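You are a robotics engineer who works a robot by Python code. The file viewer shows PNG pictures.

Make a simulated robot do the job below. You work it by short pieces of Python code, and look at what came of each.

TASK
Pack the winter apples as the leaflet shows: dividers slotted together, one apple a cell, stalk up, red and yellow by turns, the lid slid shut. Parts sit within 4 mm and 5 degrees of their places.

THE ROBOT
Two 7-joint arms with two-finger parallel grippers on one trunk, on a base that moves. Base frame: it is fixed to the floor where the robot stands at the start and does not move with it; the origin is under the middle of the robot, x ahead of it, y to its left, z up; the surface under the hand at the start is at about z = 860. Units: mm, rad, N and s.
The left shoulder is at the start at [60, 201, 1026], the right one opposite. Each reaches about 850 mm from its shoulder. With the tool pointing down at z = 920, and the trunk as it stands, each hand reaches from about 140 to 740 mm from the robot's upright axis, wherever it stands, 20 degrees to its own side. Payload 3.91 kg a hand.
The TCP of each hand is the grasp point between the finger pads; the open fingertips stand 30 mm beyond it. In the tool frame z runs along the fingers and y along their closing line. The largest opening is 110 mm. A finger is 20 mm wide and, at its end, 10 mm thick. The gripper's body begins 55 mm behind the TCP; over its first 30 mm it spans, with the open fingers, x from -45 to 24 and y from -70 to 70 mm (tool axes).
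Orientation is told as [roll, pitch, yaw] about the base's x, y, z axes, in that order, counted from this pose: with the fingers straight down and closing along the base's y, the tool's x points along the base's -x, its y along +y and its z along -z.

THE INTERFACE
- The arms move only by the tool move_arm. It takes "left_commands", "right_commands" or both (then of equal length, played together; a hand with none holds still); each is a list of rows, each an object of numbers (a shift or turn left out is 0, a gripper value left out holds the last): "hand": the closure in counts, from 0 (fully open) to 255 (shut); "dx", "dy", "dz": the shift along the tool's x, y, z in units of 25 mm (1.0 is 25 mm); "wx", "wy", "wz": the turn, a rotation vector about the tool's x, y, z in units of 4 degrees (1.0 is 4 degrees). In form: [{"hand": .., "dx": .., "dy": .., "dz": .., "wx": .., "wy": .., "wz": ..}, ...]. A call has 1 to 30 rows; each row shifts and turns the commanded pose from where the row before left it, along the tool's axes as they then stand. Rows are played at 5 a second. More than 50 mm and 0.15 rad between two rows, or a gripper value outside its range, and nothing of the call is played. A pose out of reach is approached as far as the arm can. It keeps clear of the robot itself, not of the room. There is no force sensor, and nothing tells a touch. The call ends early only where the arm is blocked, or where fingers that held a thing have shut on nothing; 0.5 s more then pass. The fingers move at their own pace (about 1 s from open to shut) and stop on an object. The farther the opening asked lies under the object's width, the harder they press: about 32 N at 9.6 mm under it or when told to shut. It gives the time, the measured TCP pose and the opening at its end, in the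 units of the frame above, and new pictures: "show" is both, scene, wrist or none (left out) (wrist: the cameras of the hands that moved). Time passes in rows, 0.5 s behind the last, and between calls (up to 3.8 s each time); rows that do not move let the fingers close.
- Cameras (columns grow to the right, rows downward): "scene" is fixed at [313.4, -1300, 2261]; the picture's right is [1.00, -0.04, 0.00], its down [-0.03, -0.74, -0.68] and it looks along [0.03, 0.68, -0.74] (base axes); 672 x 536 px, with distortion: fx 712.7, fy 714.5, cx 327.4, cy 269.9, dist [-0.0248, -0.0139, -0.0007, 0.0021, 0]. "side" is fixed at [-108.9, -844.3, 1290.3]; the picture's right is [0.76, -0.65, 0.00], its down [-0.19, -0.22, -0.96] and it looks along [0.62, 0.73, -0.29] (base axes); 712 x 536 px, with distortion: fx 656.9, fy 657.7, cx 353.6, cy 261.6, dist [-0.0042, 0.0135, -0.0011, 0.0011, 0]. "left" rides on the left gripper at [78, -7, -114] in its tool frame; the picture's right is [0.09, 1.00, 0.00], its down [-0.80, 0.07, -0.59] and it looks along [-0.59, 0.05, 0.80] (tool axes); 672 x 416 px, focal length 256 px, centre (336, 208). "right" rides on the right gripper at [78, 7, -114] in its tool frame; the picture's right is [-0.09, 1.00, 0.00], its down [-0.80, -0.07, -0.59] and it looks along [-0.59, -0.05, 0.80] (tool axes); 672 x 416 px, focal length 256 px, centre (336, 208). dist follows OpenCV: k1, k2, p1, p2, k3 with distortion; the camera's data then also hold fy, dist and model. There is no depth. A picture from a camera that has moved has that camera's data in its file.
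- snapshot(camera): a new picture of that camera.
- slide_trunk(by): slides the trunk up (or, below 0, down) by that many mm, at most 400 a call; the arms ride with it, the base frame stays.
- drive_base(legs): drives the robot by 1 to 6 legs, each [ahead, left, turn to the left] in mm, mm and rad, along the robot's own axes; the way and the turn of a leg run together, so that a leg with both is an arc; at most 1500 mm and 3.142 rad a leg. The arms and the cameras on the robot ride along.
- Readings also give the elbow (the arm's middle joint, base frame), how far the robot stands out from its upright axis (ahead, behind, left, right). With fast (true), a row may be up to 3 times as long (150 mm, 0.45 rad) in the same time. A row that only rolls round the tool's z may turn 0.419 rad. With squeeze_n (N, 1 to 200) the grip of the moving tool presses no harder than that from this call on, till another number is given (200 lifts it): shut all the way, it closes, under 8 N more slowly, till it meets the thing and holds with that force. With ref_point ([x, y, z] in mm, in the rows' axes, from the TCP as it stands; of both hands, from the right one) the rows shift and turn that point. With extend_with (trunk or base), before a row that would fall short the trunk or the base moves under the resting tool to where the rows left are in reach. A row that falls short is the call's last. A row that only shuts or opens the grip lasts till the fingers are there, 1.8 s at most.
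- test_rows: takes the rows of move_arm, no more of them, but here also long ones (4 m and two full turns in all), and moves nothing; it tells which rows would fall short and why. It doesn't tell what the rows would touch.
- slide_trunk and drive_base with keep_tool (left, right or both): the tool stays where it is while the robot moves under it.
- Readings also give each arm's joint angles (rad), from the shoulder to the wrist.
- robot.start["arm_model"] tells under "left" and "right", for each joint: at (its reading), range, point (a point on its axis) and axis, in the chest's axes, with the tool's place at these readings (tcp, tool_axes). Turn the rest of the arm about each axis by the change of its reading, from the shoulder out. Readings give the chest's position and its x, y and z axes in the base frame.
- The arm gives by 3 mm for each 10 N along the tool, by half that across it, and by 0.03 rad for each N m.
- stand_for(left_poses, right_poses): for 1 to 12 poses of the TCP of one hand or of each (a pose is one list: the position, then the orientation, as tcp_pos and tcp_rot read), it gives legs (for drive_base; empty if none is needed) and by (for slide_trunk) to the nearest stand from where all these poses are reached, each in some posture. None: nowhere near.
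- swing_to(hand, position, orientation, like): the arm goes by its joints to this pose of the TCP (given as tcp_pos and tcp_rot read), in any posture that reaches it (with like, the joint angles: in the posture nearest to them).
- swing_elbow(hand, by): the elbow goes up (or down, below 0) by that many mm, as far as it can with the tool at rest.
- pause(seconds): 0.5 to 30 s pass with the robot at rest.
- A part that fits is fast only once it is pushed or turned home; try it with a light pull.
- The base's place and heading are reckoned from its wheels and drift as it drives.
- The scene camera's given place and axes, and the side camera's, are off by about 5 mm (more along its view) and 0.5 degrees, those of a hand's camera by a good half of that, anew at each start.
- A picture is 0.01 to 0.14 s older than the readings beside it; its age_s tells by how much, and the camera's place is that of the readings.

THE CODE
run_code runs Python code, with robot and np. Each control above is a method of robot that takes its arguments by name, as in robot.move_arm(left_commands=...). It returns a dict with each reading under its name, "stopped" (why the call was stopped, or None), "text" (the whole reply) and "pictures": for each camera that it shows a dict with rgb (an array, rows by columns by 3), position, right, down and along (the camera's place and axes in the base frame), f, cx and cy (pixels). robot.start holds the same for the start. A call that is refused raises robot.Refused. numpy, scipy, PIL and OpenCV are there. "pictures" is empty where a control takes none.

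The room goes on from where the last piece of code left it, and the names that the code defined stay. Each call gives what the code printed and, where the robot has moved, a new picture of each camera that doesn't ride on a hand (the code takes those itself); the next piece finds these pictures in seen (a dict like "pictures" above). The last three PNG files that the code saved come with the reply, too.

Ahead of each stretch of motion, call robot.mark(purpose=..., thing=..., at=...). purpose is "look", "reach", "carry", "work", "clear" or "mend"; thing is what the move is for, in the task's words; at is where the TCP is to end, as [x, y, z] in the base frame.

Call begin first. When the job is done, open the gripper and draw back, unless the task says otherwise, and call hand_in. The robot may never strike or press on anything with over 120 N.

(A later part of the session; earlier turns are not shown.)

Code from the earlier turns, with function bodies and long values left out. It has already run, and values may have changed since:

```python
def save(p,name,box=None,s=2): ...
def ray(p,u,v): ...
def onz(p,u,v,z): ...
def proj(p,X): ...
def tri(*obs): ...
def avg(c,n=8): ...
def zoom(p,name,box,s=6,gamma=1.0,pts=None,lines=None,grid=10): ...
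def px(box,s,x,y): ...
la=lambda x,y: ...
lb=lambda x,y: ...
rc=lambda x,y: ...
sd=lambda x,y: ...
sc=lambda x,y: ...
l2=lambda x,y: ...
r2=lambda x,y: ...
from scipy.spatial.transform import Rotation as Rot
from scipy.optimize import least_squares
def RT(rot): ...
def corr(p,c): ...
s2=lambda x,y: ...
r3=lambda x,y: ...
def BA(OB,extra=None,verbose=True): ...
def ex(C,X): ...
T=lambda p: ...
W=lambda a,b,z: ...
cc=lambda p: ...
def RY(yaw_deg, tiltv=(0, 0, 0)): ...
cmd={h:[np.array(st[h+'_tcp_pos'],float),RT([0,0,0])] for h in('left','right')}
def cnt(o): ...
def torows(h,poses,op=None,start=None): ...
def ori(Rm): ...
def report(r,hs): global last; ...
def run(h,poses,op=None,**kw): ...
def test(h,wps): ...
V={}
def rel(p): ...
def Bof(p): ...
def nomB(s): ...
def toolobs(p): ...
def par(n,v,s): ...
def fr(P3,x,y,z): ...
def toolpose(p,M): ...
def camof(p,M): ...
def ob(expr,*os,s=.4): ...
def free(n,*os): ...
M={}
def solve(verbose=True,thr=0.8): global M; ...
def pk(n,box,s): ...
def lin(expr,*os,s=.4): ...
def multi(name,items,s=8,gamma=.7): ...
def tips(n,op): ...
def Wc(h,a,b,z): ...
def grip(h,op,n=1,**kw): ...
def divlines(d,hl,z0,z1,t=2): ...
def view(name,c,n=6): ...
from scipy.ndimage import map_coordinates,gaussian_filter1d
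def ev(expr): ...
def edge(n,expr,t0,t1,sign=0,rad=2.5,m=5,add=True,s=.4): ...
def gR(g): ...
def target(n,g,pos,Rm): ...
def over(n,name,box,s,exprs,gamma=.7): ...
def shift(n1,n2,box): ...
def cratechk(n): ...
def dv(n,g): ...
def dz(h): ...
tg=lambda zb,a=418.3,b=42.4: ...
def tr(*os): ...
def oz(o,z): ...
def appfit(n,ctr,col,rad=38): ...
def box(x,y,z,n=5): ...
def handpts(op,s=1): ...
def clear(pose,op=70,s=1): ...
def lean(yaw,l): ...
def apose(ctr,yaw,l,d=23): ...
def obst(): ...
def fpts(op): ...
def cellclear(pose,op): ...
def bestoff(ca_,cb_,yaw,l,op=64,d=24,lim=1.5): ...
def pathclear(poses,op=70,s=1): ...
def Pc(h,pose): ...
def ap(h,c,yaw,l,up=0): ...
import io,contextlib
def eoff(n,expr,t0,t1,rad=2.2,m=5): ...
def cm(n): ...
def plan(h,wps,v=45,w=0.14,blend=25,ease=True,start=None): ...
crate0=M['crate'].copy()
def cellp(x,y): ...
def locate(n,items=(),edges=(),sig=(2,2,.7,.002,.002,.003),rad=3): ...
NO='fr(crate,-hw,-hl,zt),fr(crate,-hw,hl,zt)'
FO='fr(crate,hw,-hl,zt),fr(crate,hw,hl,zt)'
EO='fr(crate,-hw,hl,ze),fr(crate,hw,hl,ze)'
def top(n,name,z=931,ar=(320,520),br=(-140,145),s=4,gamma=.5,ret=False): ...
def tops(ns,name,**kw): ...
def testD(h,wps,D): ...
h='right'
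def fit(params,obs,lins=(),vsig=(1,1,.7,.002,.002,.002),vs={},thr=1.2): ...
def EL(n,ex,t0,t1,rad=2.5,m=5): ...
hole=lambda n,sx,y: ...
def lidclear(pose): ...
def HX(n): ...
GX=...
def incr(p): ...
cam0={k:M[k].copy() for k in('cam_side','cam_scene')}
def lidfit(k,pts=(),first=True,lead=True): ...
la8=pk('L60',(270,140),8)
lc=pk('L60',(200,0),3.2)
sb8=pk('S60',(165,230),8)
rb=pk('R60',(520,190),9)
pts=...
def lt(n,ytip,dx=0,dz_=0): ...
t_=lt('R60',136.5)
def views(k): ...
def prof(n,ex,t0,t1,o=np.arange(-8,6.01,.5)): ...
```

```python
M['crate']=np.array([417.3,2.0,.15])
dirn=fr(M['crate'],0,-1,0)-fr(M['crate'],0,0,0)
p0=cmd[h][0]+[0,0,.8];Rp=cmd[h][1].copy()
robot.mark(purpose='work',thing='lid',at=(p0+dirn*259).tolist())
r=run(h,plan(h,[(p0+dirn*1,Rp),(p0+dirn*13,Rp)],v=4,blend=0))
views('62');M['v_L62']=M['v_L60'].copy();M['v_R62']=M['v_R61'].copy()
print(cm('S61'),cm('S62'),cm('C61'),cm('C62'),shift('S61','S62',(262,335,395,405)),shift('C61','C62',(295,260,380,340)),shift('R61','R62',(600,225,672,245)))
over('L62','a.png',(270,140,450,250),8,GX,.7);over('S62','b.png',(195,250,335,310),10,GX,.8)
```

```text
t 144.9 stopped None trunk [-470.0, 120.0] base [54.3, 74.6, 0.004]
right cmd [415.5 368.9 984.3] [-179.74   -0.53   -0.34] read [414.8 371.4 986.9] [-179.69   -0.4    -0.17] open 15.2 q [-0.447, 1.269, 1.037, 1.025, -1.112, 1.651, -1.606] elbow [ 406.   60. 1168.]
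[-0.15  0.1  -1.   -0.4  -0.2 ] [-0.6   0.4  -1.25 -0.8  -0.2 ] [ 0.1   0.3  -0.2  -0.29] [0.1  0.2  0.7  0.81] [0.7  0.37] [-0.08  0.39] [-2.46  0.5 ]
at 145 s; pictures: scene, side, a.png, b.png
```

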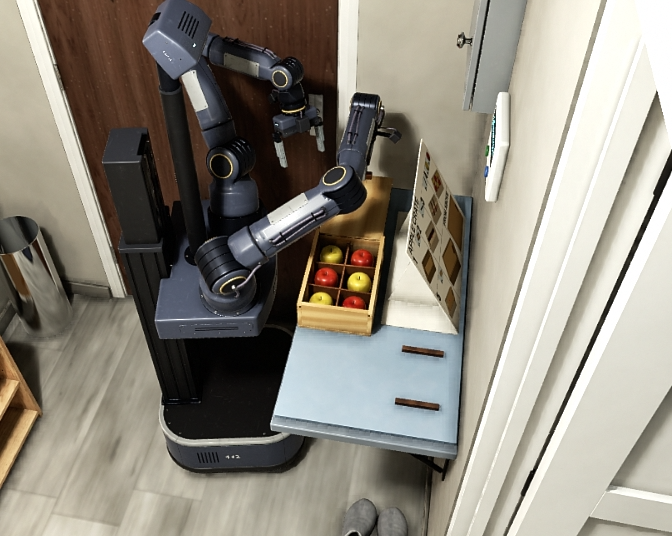

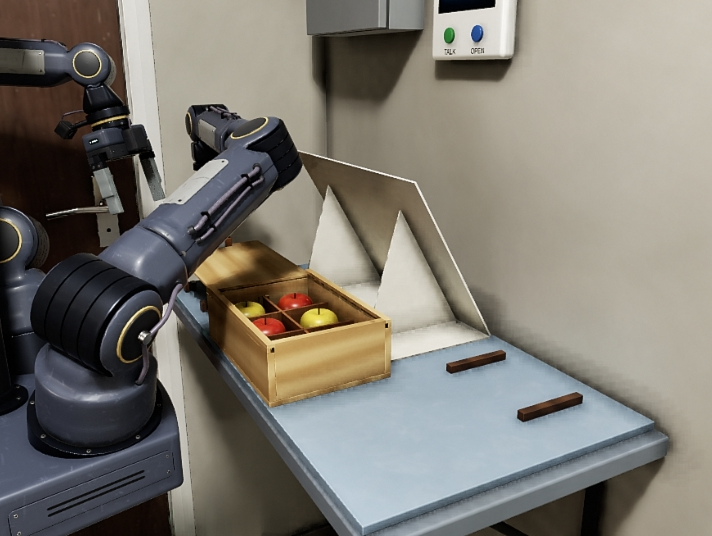

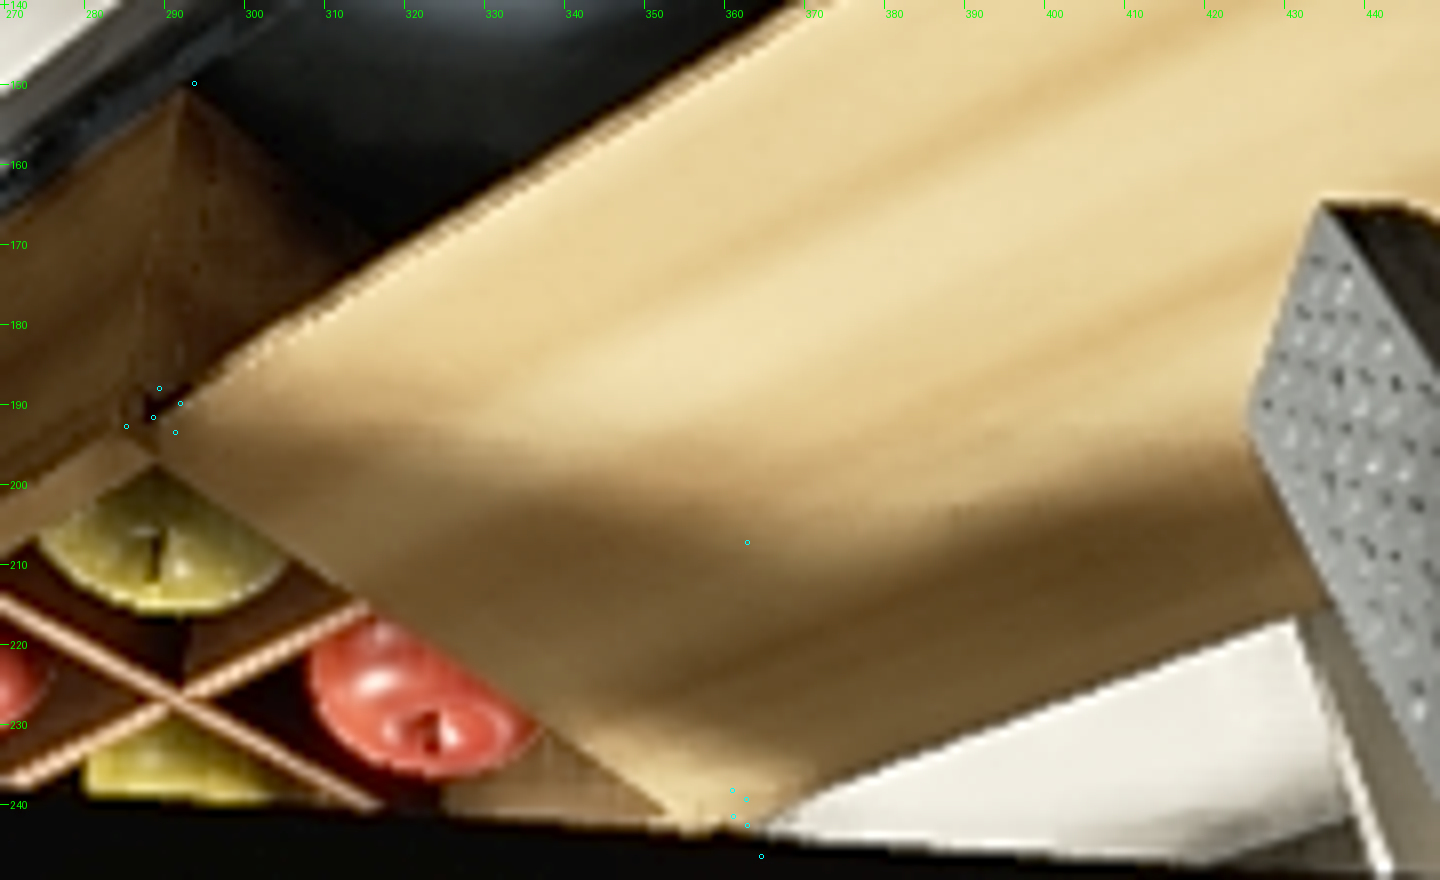

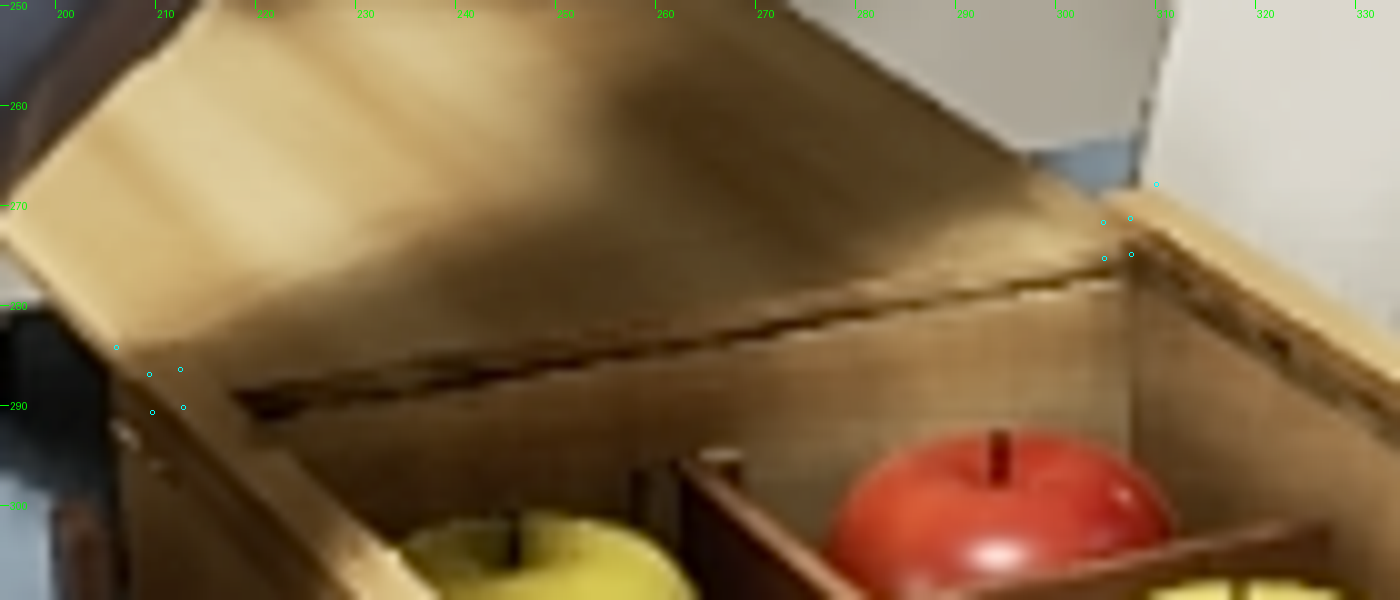

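```python
CEd={'S':[('fr(crate,-hw,hl,z0),fr(crate,-hw,hl,zt)',.08,.3),('fr(crate,hw,-hl,z0),fr(crate,hw,-hl,zt)',.4,.9),(FO,.1,.45),(FO,.55,.9),('fr(crate,-hw,-hl+t,zt),fr(crate,hw,-hl+t,zt)',.1,.45),('fr(crate,-hw,-hl+t,zt),fr(crate,hw,-hl+t,zt)',.5,.85),('fr(crate,-hw,-hl,z0),fr(crate,hw,-hl,z0)',.1,.9),('fr(crate,-hw,-hl,z0),fr(crate,-hw,-hl,zt)',.2,.8)],
 'C':[(FO,.1,.45),(FO,.55,.85),(NO,.1,.45),(NO,.5,.7),('fr(crate,-hw,-hl+t,zt),fr(crate,hw,-hl+t,zt)',.1,.9),('fr(crate,-hw,-hl,z0),fr(crate,hw,-hl,z0)',.1,.9)]}
def cratefit(kref,pose_ref,k,guess=None):
    M['crate']=np.array(pose_ref,float);ref=[]
    def res(n,ex,uv):
        q=proj(camof(V[n],M),ev(ex));d=q[1]-q[0];d/=np.linalg.norm(d);return np.median((uv-q[0])@[-d[1],d[0]])
    for c in CEd:
        for ex,t0,t1 in CEd[c]:
            uv=eoff(c+kref,ex,t0,t1,2.2,7)
            if uv is not None: ref.append((c,ex,t0,t1,res(c+kref,ex,uv)))
    if guess is not None: M['crate']=np.array(guess,float)
    for it in range(2):
        ob_=[(c+k,ex,eoff(c+k,ex,t0,t1,2.5,7),r0) for c,ex,t0,t1,r0 in ref];ob_=[o for o in ob_ if o[2] is not None]
        def f(x):
            M['crate']=x;return np.array([res(n,ex,uv)-r0 for n,ex,uv,r0 in ob_])
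        s=least_squares(f,M['crate'].copy(),loss='soft_l1',f_scale=.15);M['crate']=s.x
    print(k,'crate',s.x.round(2),s.fun.round(1));return s.x
c60_=cratefit('15',crate0,'60');c61=cratefit('60',c60_,'61');c62=cratefit('60',c60_,'62')
# lid side edges in the left and right cameras, before and after
M['v_L61']=M['v_L60'].copy()
for cam_,ex,t0,t1 in(('L',('-LW,0,LT_','-LW,LL,LT_'),.7,.88),('L',('-LW,0,LT_','-LW,LL,LT_'),.05,.3),('L',('LW,0,0','LW,LL,0'),.65,.9),('S',('LW,0,0','LW,LL,0'),.6,.8),('S',('LW,0,0','LW,LL,0'),.1,.3),('C',('LW,0,0','LW,LL,0'),.6,.9),('C',('LW,0,0','LW,LL,0'),.3,.5)):
    e="hd('R61',gL,%s),hd('R61',gL,%s)"%ex;out=[]
    for k in('61','62'):
        uv=eoff(cam_+k,e,t0,t1,2.5,7);c=camof(V[cam_+k],M);q=proj(c,ev(e));d=q[1]-q[0];d/=np.linalg.norm(d);nn=np.array([-d[1],d[0]]);out.append(np.median((uv-q[0])@nn).round(2))
    A,B=ev(e);m_=A+(B-A)*(t0+t1)/2;print(cam_,ex[0],t0,out,'per mm a,z',((proj(c,[m_+W(1,0,0),m_+[0,0,1]])-proj(c,m_))@nn).round(2))
print(shift('L61','L62',(255,75,325,125)))
multi('a.png',[(V[n],(620,215,672,255),None) for n in('R61','R62')],12,.6)
```

```text
60 crate [417.4    2.01   0.24] [-0.1  0.1 -0.   0.1 -0.1  0.   0.1 -0.3  0.1  0.   0.6 -0.1 -0.1  0.1]
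61 crate [417.48   1.93   0.2 ] [ 0.1  0.  -0.  -0.1 -0.  -0.  -0.   0.  -0.  -0.  -0.  -0.  -0.  -0. ]
62 crate [417.16   0.56   0.49] [ 0.1 -0.3 -0.  -0.1 -0.  -0.  -0.   0.1  0.   0.1 -0.1 -0.  -0.   0.1]
L -LW,0,LT_ 0.7 [np.float64(0.2), np.float64(-0.4)] per mm a,z [-0.67 -0.45]
L -LW,0,LT_ 0.05 [np.float64(0.5), np.float64(-0.5)] per mm a,z [-0.9 -0.6]
L LW,0,0 0.65 [np.float64(-0.2), np.float64(-0.7)] per mm a,z [-0.36 -0.51]
S LW,0,0 0.6 [np.float64(0.0), np.float64(-0.5)] per mm a,z [-0.34 -0.43]
S LW,0,0 0.1 [np.float64(0.2), np.float64(-0.3)] per mm a,z [-0.31 -0.4 ]
C LW,0,0 0.6 [np.float64(0.2), np.float64(0.2)] per mm a,z [-0.37  0.02]
C LW,0,0 0.3 [np.float64(0.1), np.float64(0.1)] per mm a,z [-0.36  0.02]
[0.05 0.06]
at 145 s; pictures: a.png
```

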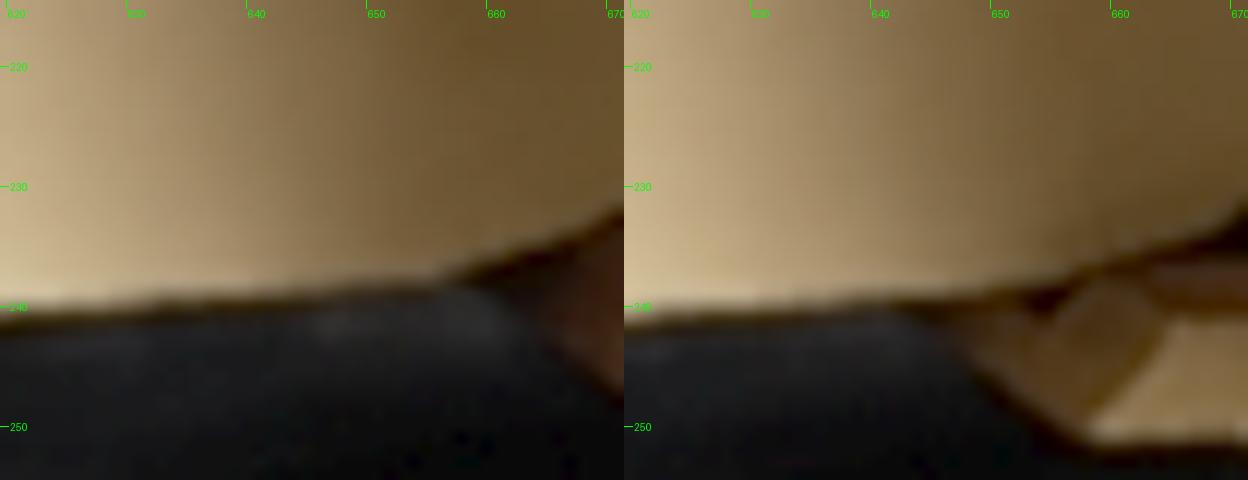

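```python
def intool(n,u,v,z):
    c=camof(V[n],M);o,d=ray(c,u,v);p,Rm=toolpose(V[n],M);o=Rm.T@(o-p);d=Rm.T@d;return (o+d*(z-o[2])/d[2]).round(1)
ztip=31.5+244*np.radians(.5)
for dz_ in(5.5,6.5,7.5):
    print(dz_,'lid corner',intool('R62',656,237.7,ztip),'lip inner',intool('R62',664.5,240.5,ztip-dz_),'outer',intool('R62',658,251.6,ztip-dz_),'groove',intool('R62',654.5,240.8,ztip-dz_+5.8),intool('R62',658.5,237.2,ztip-dz_+5.8))
print(ori(cmd[h][1]),ori(RT(last['right_tcp_rot'])))
test(h,[(p0+dirn*k,Rp) for k in(60,130,200,262)])
```

```text
5.5 lid corner [-84.4 236.7  33.6] lip inner [-81.9 236.   28.1] outer [-94.  238.9  28.1] groove [-88.1 238.2  33.9] [-84.4 238.8  33.9]
6.5 lid corner [-84.4 236.7  33.6] lip inner [-80.8 234.3  27.1] outer [-92.8 237.3  27.1] groove [-87.  236.6  32.9] [-83.3 237.1  32.9]
7.5 lid corner [-84.4 236.7  33.6] lip inner [-79.7 232.7  26.1] outer [-91.6 235.6  26.1] groove [-85.9 235.   31.9] [-82.2 235.5  31.9]
[-179.74   -0.53   -0.34] [-179.69   -0.4    -0.17]
every row is in reach
at 145 s; pictures: scene, side
```

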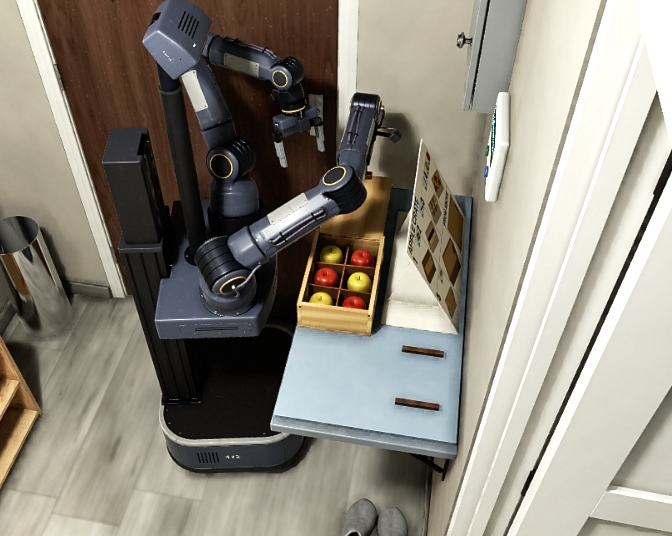

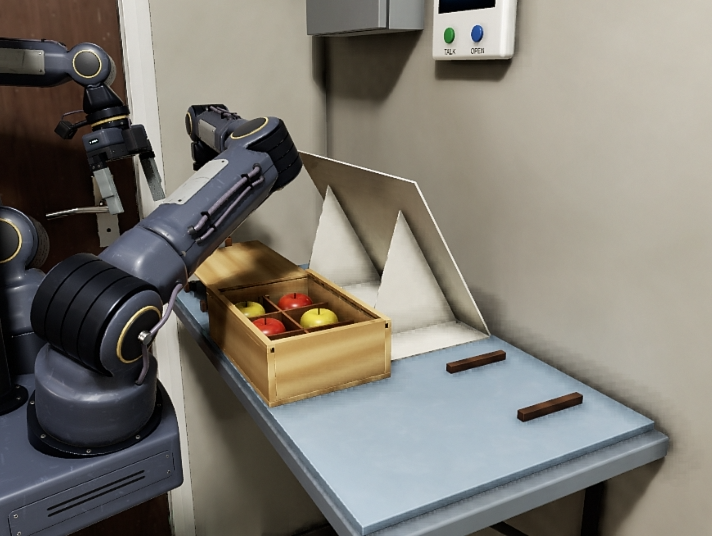

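```python
M['crate']=c62.copy();dirn=fr(M['crate'],0,-1,0)-fr(M['crate'],0,0,0)
p1=cmd[h][0]+W(-1.8,0,.2);Rp=Rot.from_euler('z',.14,degrees=True).as_matrix()@Rp
r=run(h,plan(h,[(p1+dirn*2,Rp,4),(p1+dirn*50,Rp)],v=8,blend=0))
views('63');M['v_L63']=M['v_L60'].copy();M['v_R63']=M['v_R61'].copy()
c63=cratefit('60',c60_,'63',c62)
over('L63','a.png',(230,140,410,250),7,GX,.7);over('S63','b.png',(195,250,400,410),6,GX,.8);zoom(V['R63'],'c.png',(530,190,672,290),8,.6)
```

```text
t 147.2 stopped None trunk [-470.0, 120.0] base [54.3, 74.6, 0.004]
right cmd [414.1 318.9 984.5] [-179.6    -0.52   -0.35] read [411.2 321.2 985.6] [-179.52   -0.28   -0.4 ] open 15.2 q [-0.304, 1.175, 1.077, 1.265, -1.091, 1.613, -1.541] elbow [ 421.    9. 1182.]
63 crate [417.24   0.47   0.46] [ 0.1 -0.4 -0.  -0.1  0.1 -0.  -0.   0.1 -0.  -0.  -0.   0.1 -0.   0.1]
at 147 s; pictures: scene, side, a.png, b.png, c.png
```

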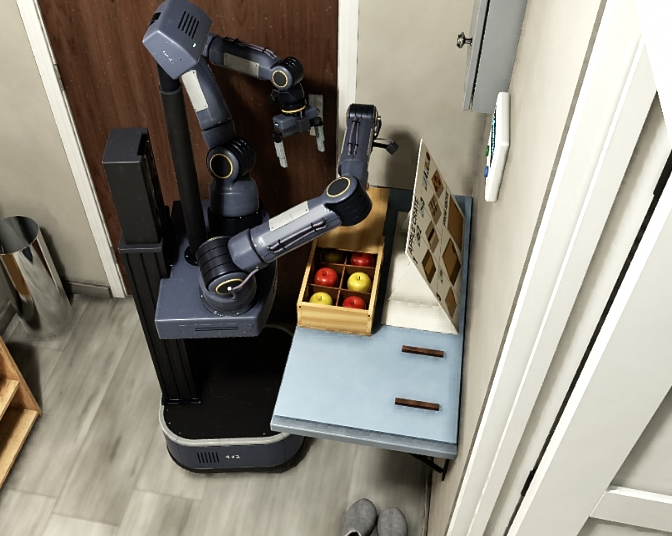

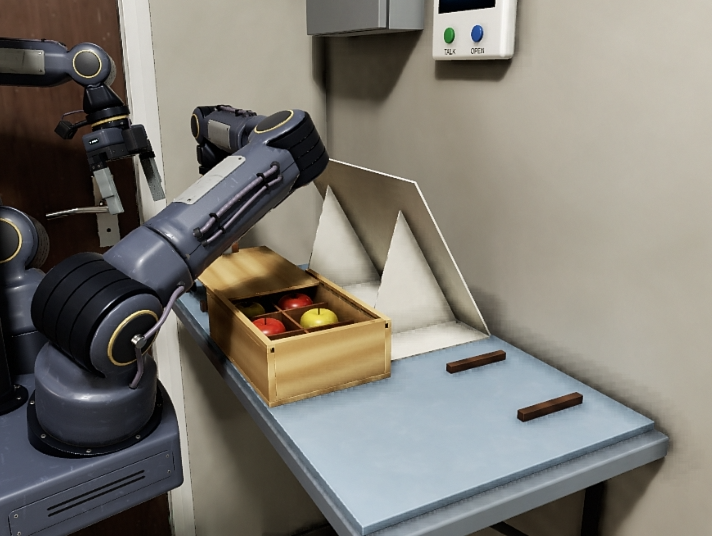

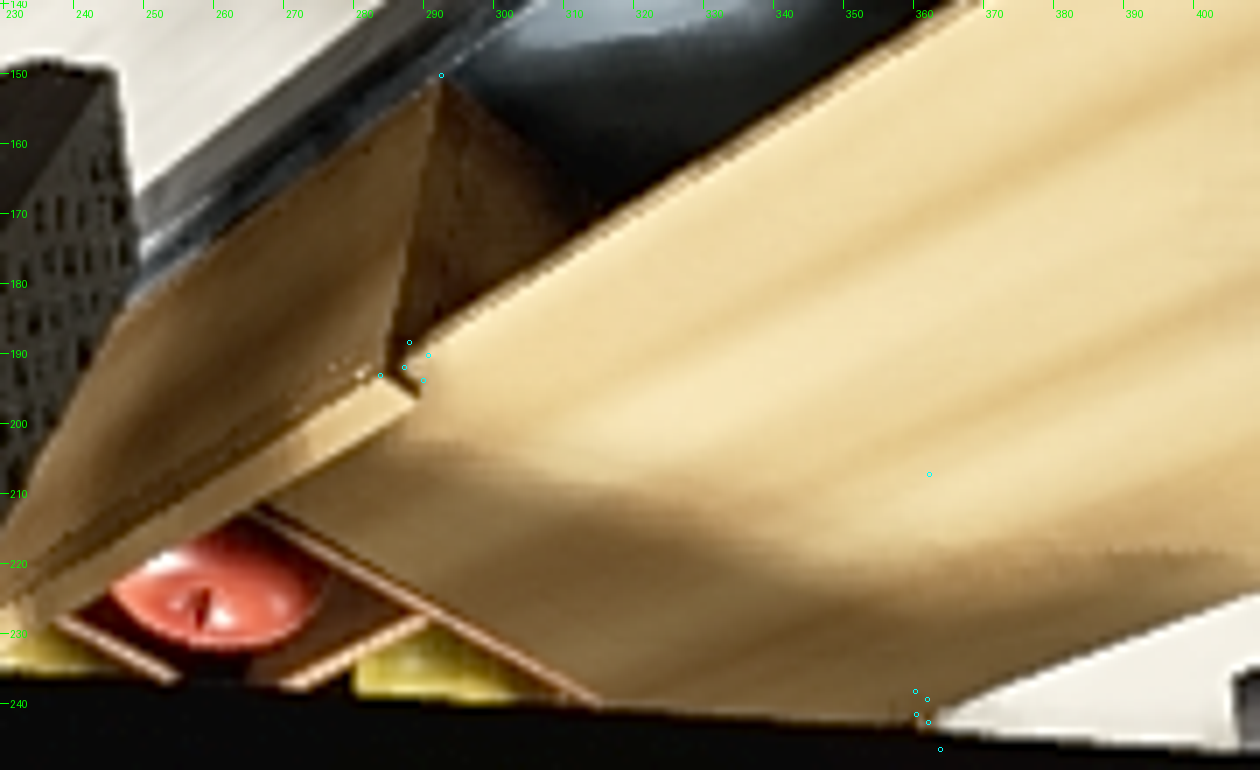

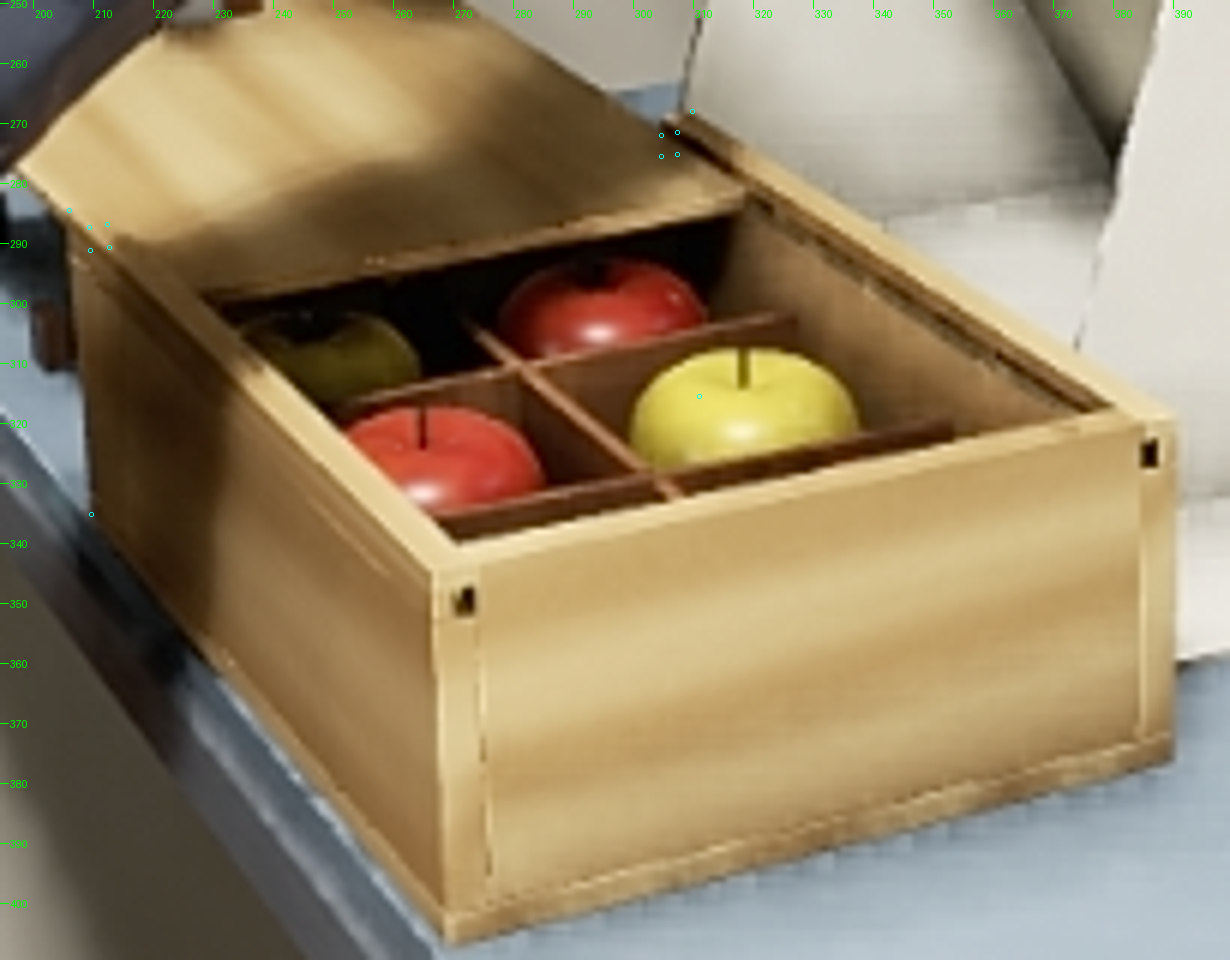

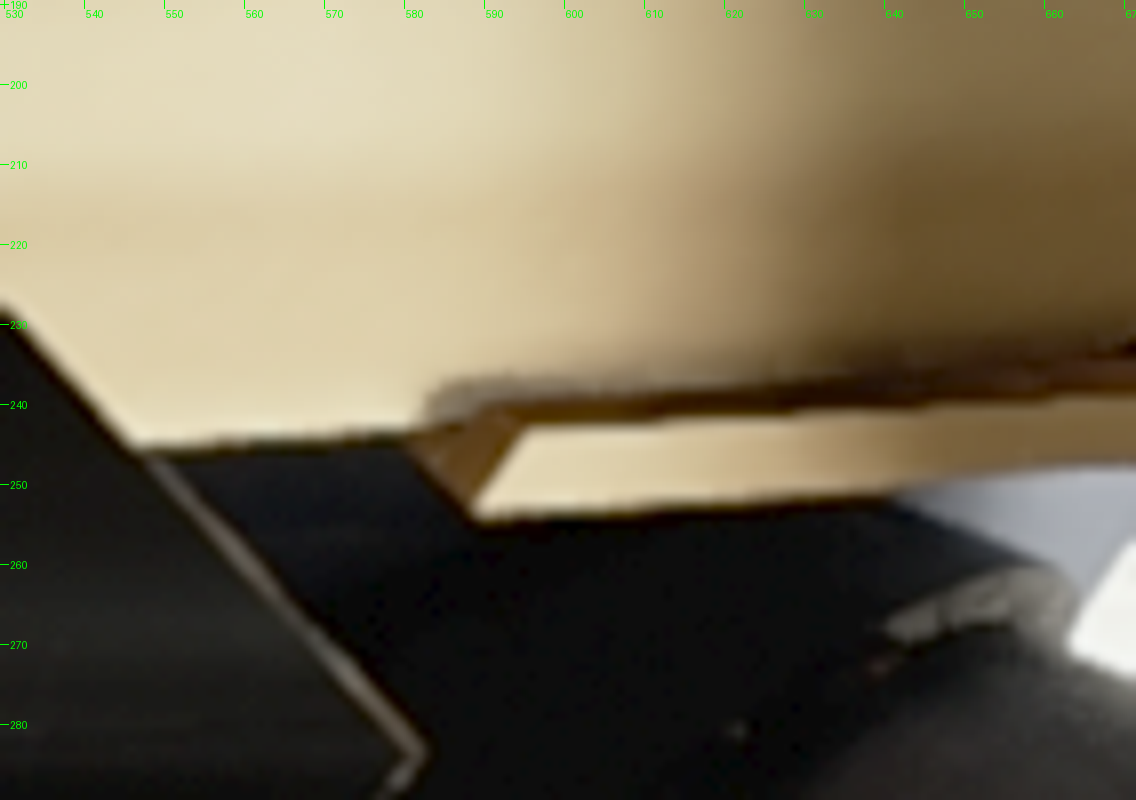

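```python
p2=cmd[h][0].copy()
r=run(h,plan(h,[(p2+dirn*186,Rp)],v=15))
views('64');M['v_L64']=M['v_L60'].copy();M['v_R64']=M['v_R61'].copy()
over('L64','a.png',(230,130,410,250),7,GX,.7);over('S64','b.png',(195,230,410,410),6,GX+["[fr(crate,s*hw,-hl,z) for s in(-1,1) for z in(z0,zt)]"],.8);zoom(V['R64'],'c.png',(230,0,672,290),3,.7)
print(shift('S63','S64',(262,355,395,410)),shift('S63','S64',(260,340,280,356)))
```

```text
t 151.2 stopped None trunk [-470.0, 120.0] base [54.3, 74.6, 0.004]
right cmd [415.8 132.9 984.5] [-179.6    -0.52   -0.35] read [413.8 135.2 985.7] [-179.92   -0.57   -0.12] open 15.2 q [0.248, 0.857, 1.258, 1.84, -0.988, 1.51, -1.574] elbow [ 414. -172. 1212.]
[0.06 0.11] [-0.08 -0.11]
at 151 s; pictures: scene, side, a.png, b.png, c.png
```

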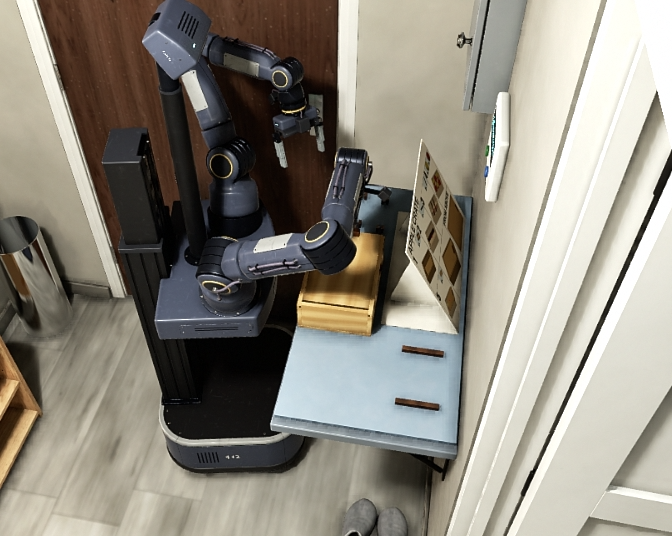

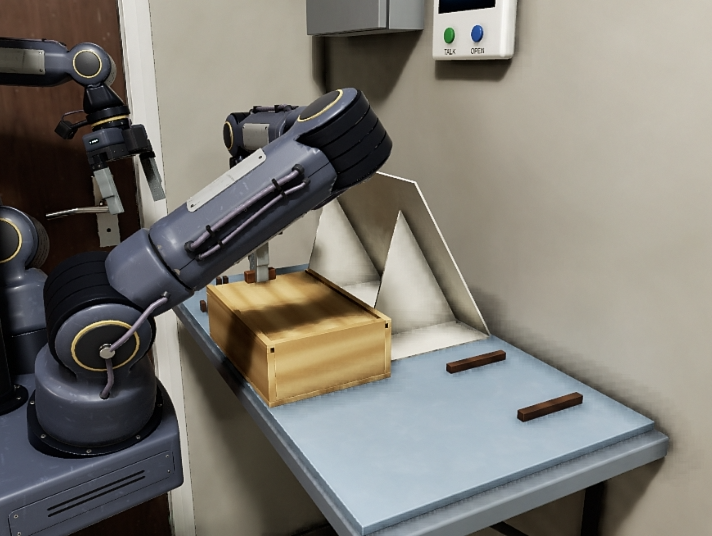

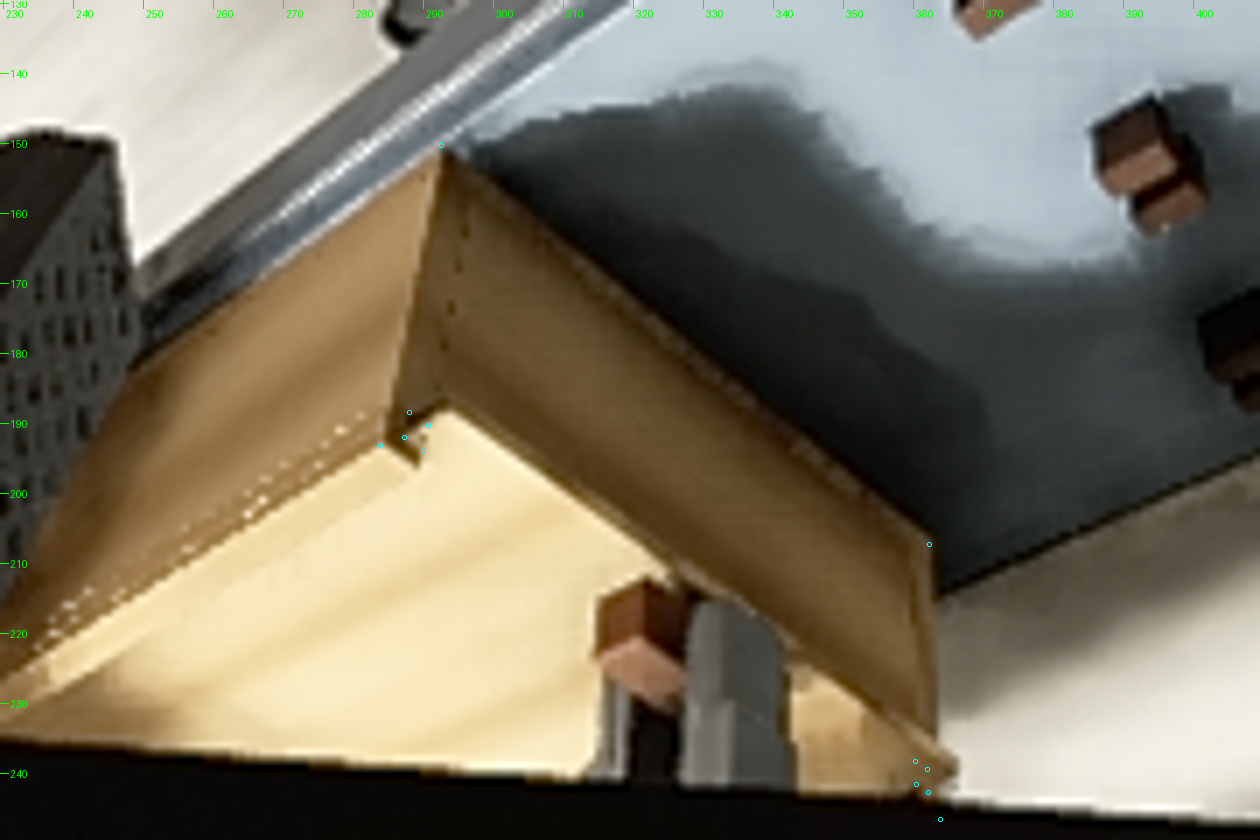

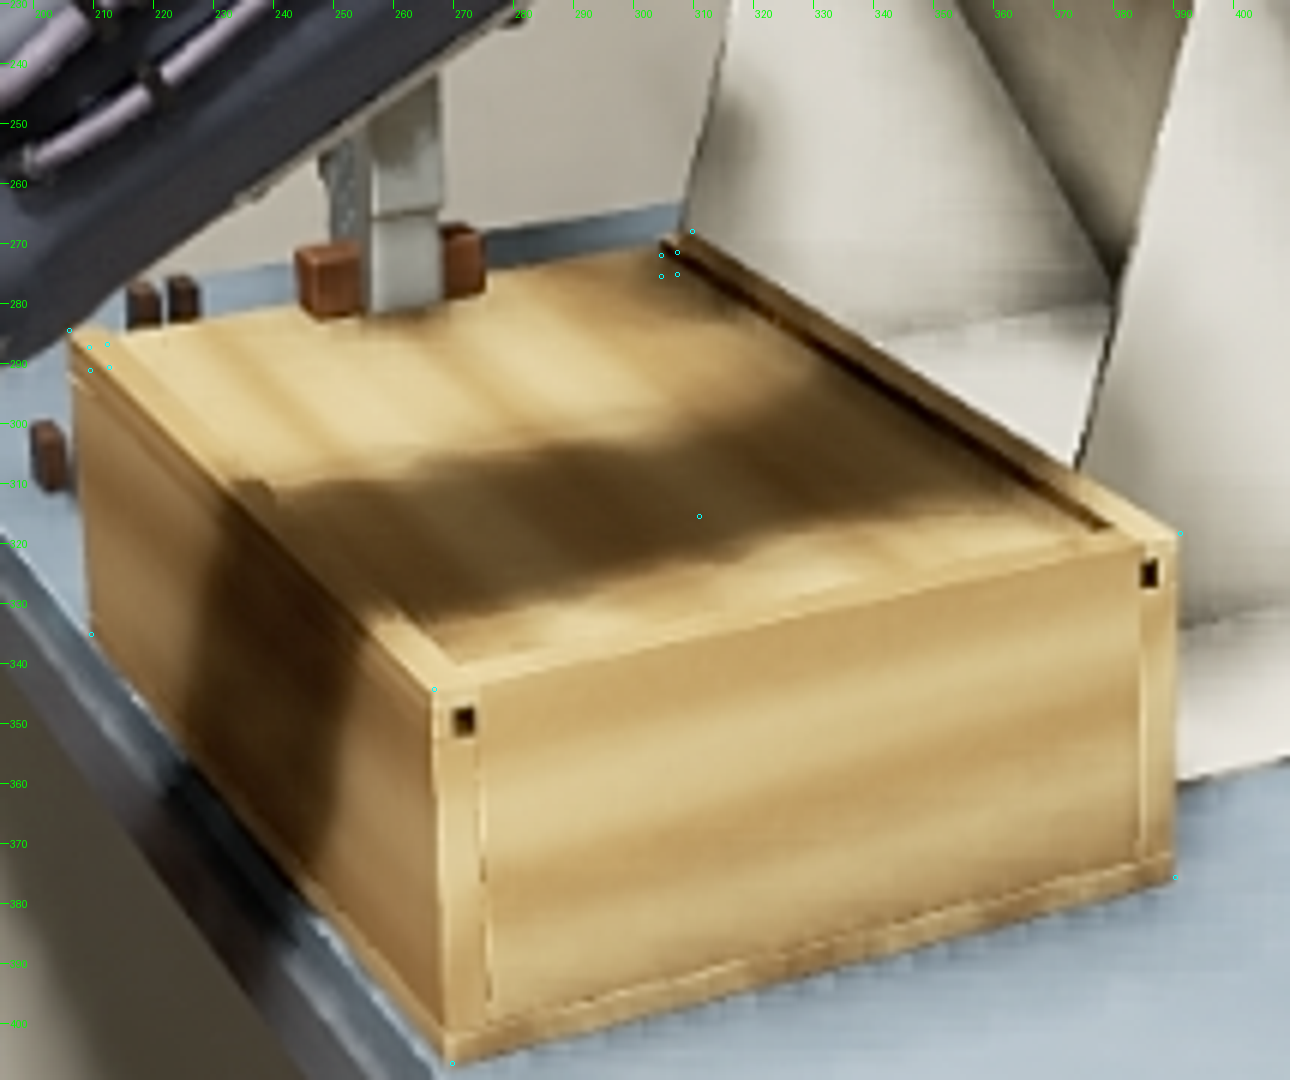

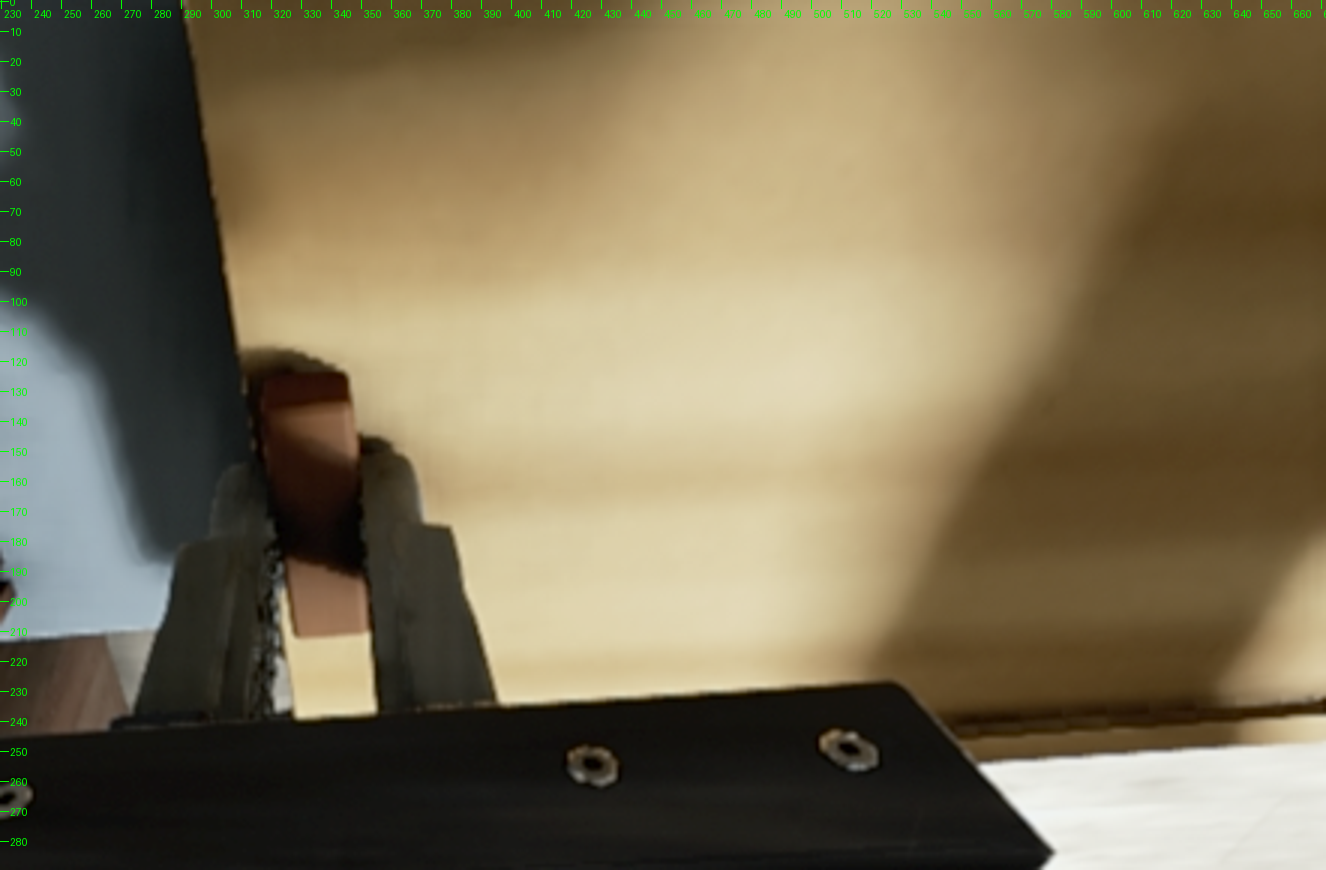

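```python
r=run(h,plan(h,[(cmd[h][0]+dirn*13.3,Rp)],v=4))
views('65');M['v_L65']=M['v_L60'].copy();M['v_R65']=M['v_R61'].copy()
print(shift('S64','S65',(262,355,395,410)),shift('S64','S65',(260,340,280,356)),shift('C64','C65',(292,312,378,340)))
over('L65','a.png',(260,135,390,250),9,GX,.9);multi('b.png',[(V[n],(290,220,400,340),None) for n in('C64','C65')],6,1)
```

```text
t 152.5 stopped None trunk [-470.0, 120.0] base [54.3, 74.6, 0.004]
right cmd [415.9 119.6 984.5] [-179.6    -0.52   -0.35] read [412.9 124.4 986.5] [-179.8    -0.46   -0.23] open 15.2 q [0.293, 0.846, 1.29, 1.864, -0.988, 1.517, -1.585] elbow [ 405. -186. 1211.]
[-0.03 -0.07] [-0.02  0.  ] [0.   0.01]
at 153 s; pictures: scene, side, a.png, b.png
```

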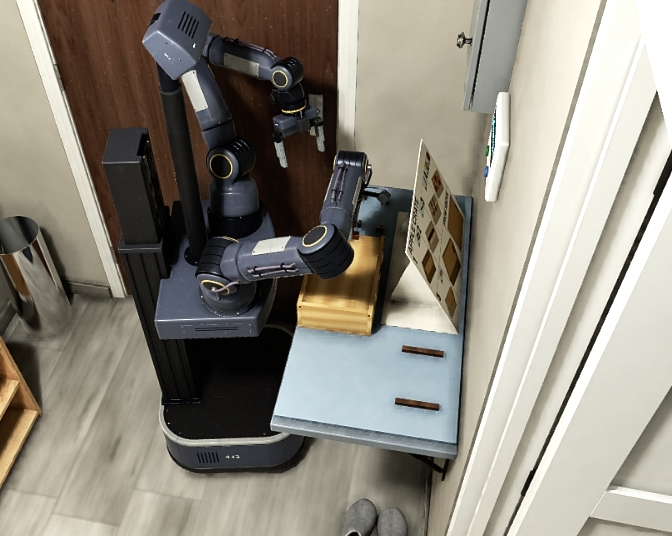

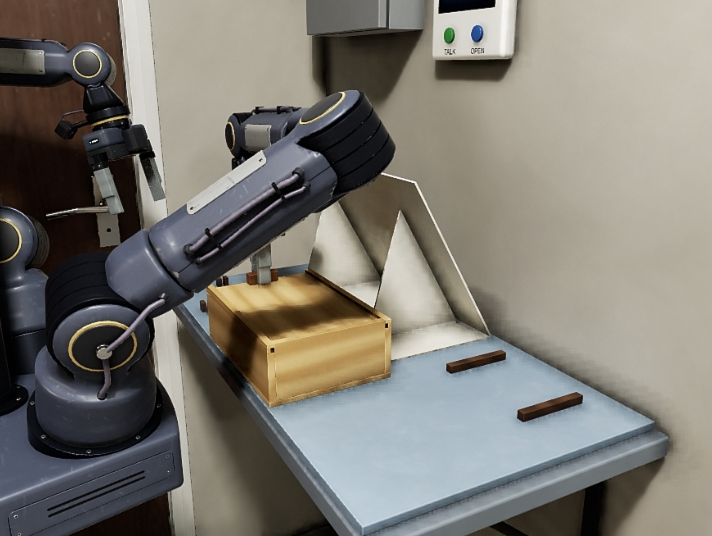

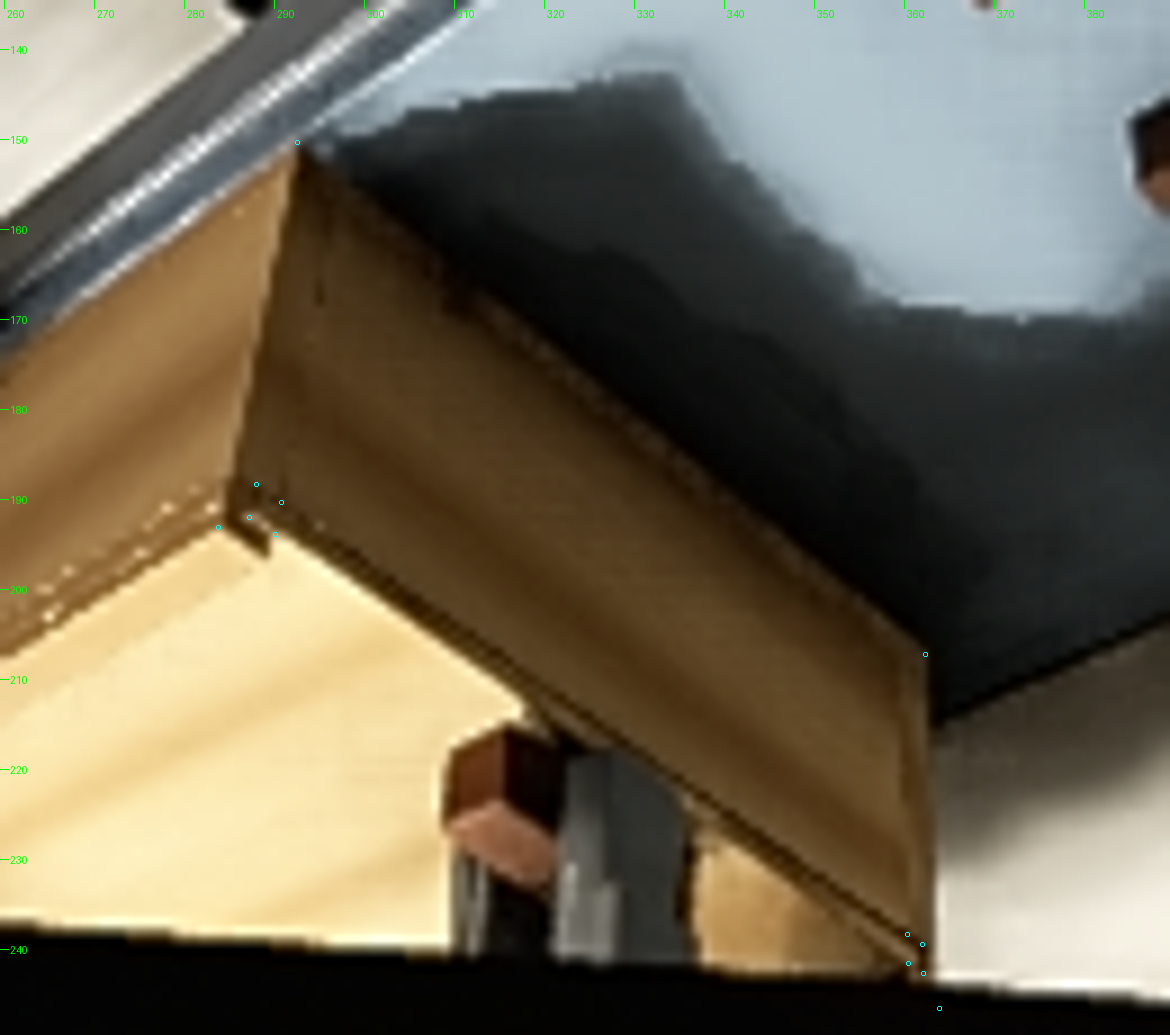

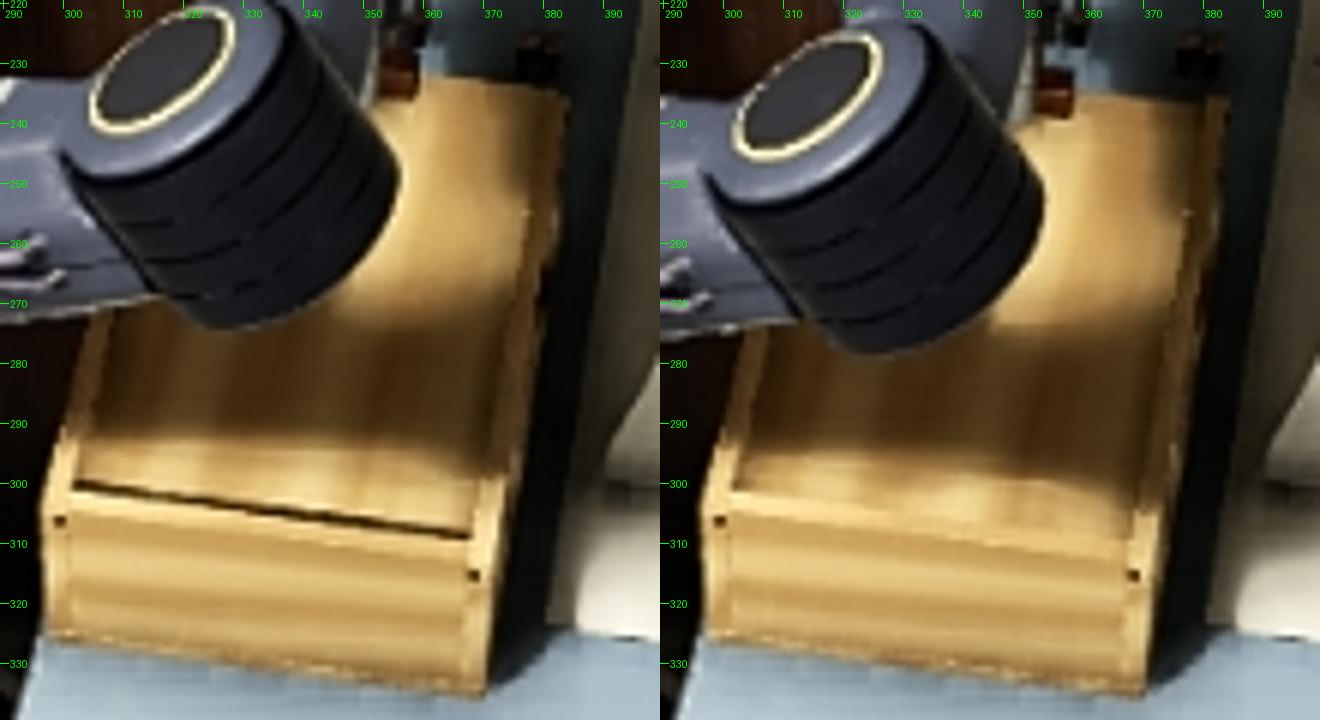

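```python
c0=T(cmd[h][0]);end=(W(410,20,1130),Rp)
test(h,[(W(c0[0],c0[1],1050),Rp),end])
robot.mark(purpose='clear',thing='lid',at=end[0].tolist())
grip(h,45)
path=plan(h,[(W(c0[0],c0[1],1050),Rp),end],v=34,blend=20);print(pathclear(path,110,-1))
r=run(h,path,op={2:110})
views('66');M['v_L66']=M['v_L60'].copy()
for n in('L65','L66'): print(prof(n,EO,.08,.3)[0])
print('leaflet',shift('C0','C66',(425,190,462,330)))
over('L66','a.png',(240,135,390,250),7,GX,.9);zoom(V['C66'],'b.png',(280,170,480,420),4,1);zoom(V['S66'],'c.png',(195,230,410,410),5,.9)
```

```text
every row is in reach
t 153.5 stopped None trunk [-470.0, 120.0] base [54.3, 74.5, 0.004]
right cmd [415.9 119.6 984.5] [-179.6    -0.52   -0.35] read [415.  122.3 984.7] [-179.8    -0.57   -0.12] open 45.2 q [0.3, 0.845, 1.29, 1.866, -0.988, 1.517, -1.588] elbow [ 408. -187. 1208.]
{'leaf': 45, 'back': 213, 'left': 385}
t 155.5 stopped None trunk [-470.0, 120.0] base [54.3, 74.6, 0.004]
right cmd [ 410.   20. 1130.] [-179.6    -0.52   -0.35] read [ 407.7   21.6 1130.9] [-179.69   -0.11   -0.17] open 110.0 q [0.703, 0.468, 1.641, 1.714, -0.665, 1.77, -1.944] elbow [ 297. -260. 1273.]
[ 63  64  65  66  68  70  72  73  75  77  78  78  77  77  78  73  58  51  57  60  74 130 208 254 256 250 248 248 247]
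[ 67  67  69  71  73  75  77  79  81  82  82  81  80  80  81  78  73  68  67  92 160 231 257 250 245 244 242 242 243]
leaflet [-0.07  0.06]
at 156 s; pictures: scene, side, a.png, b.png, c.png
```

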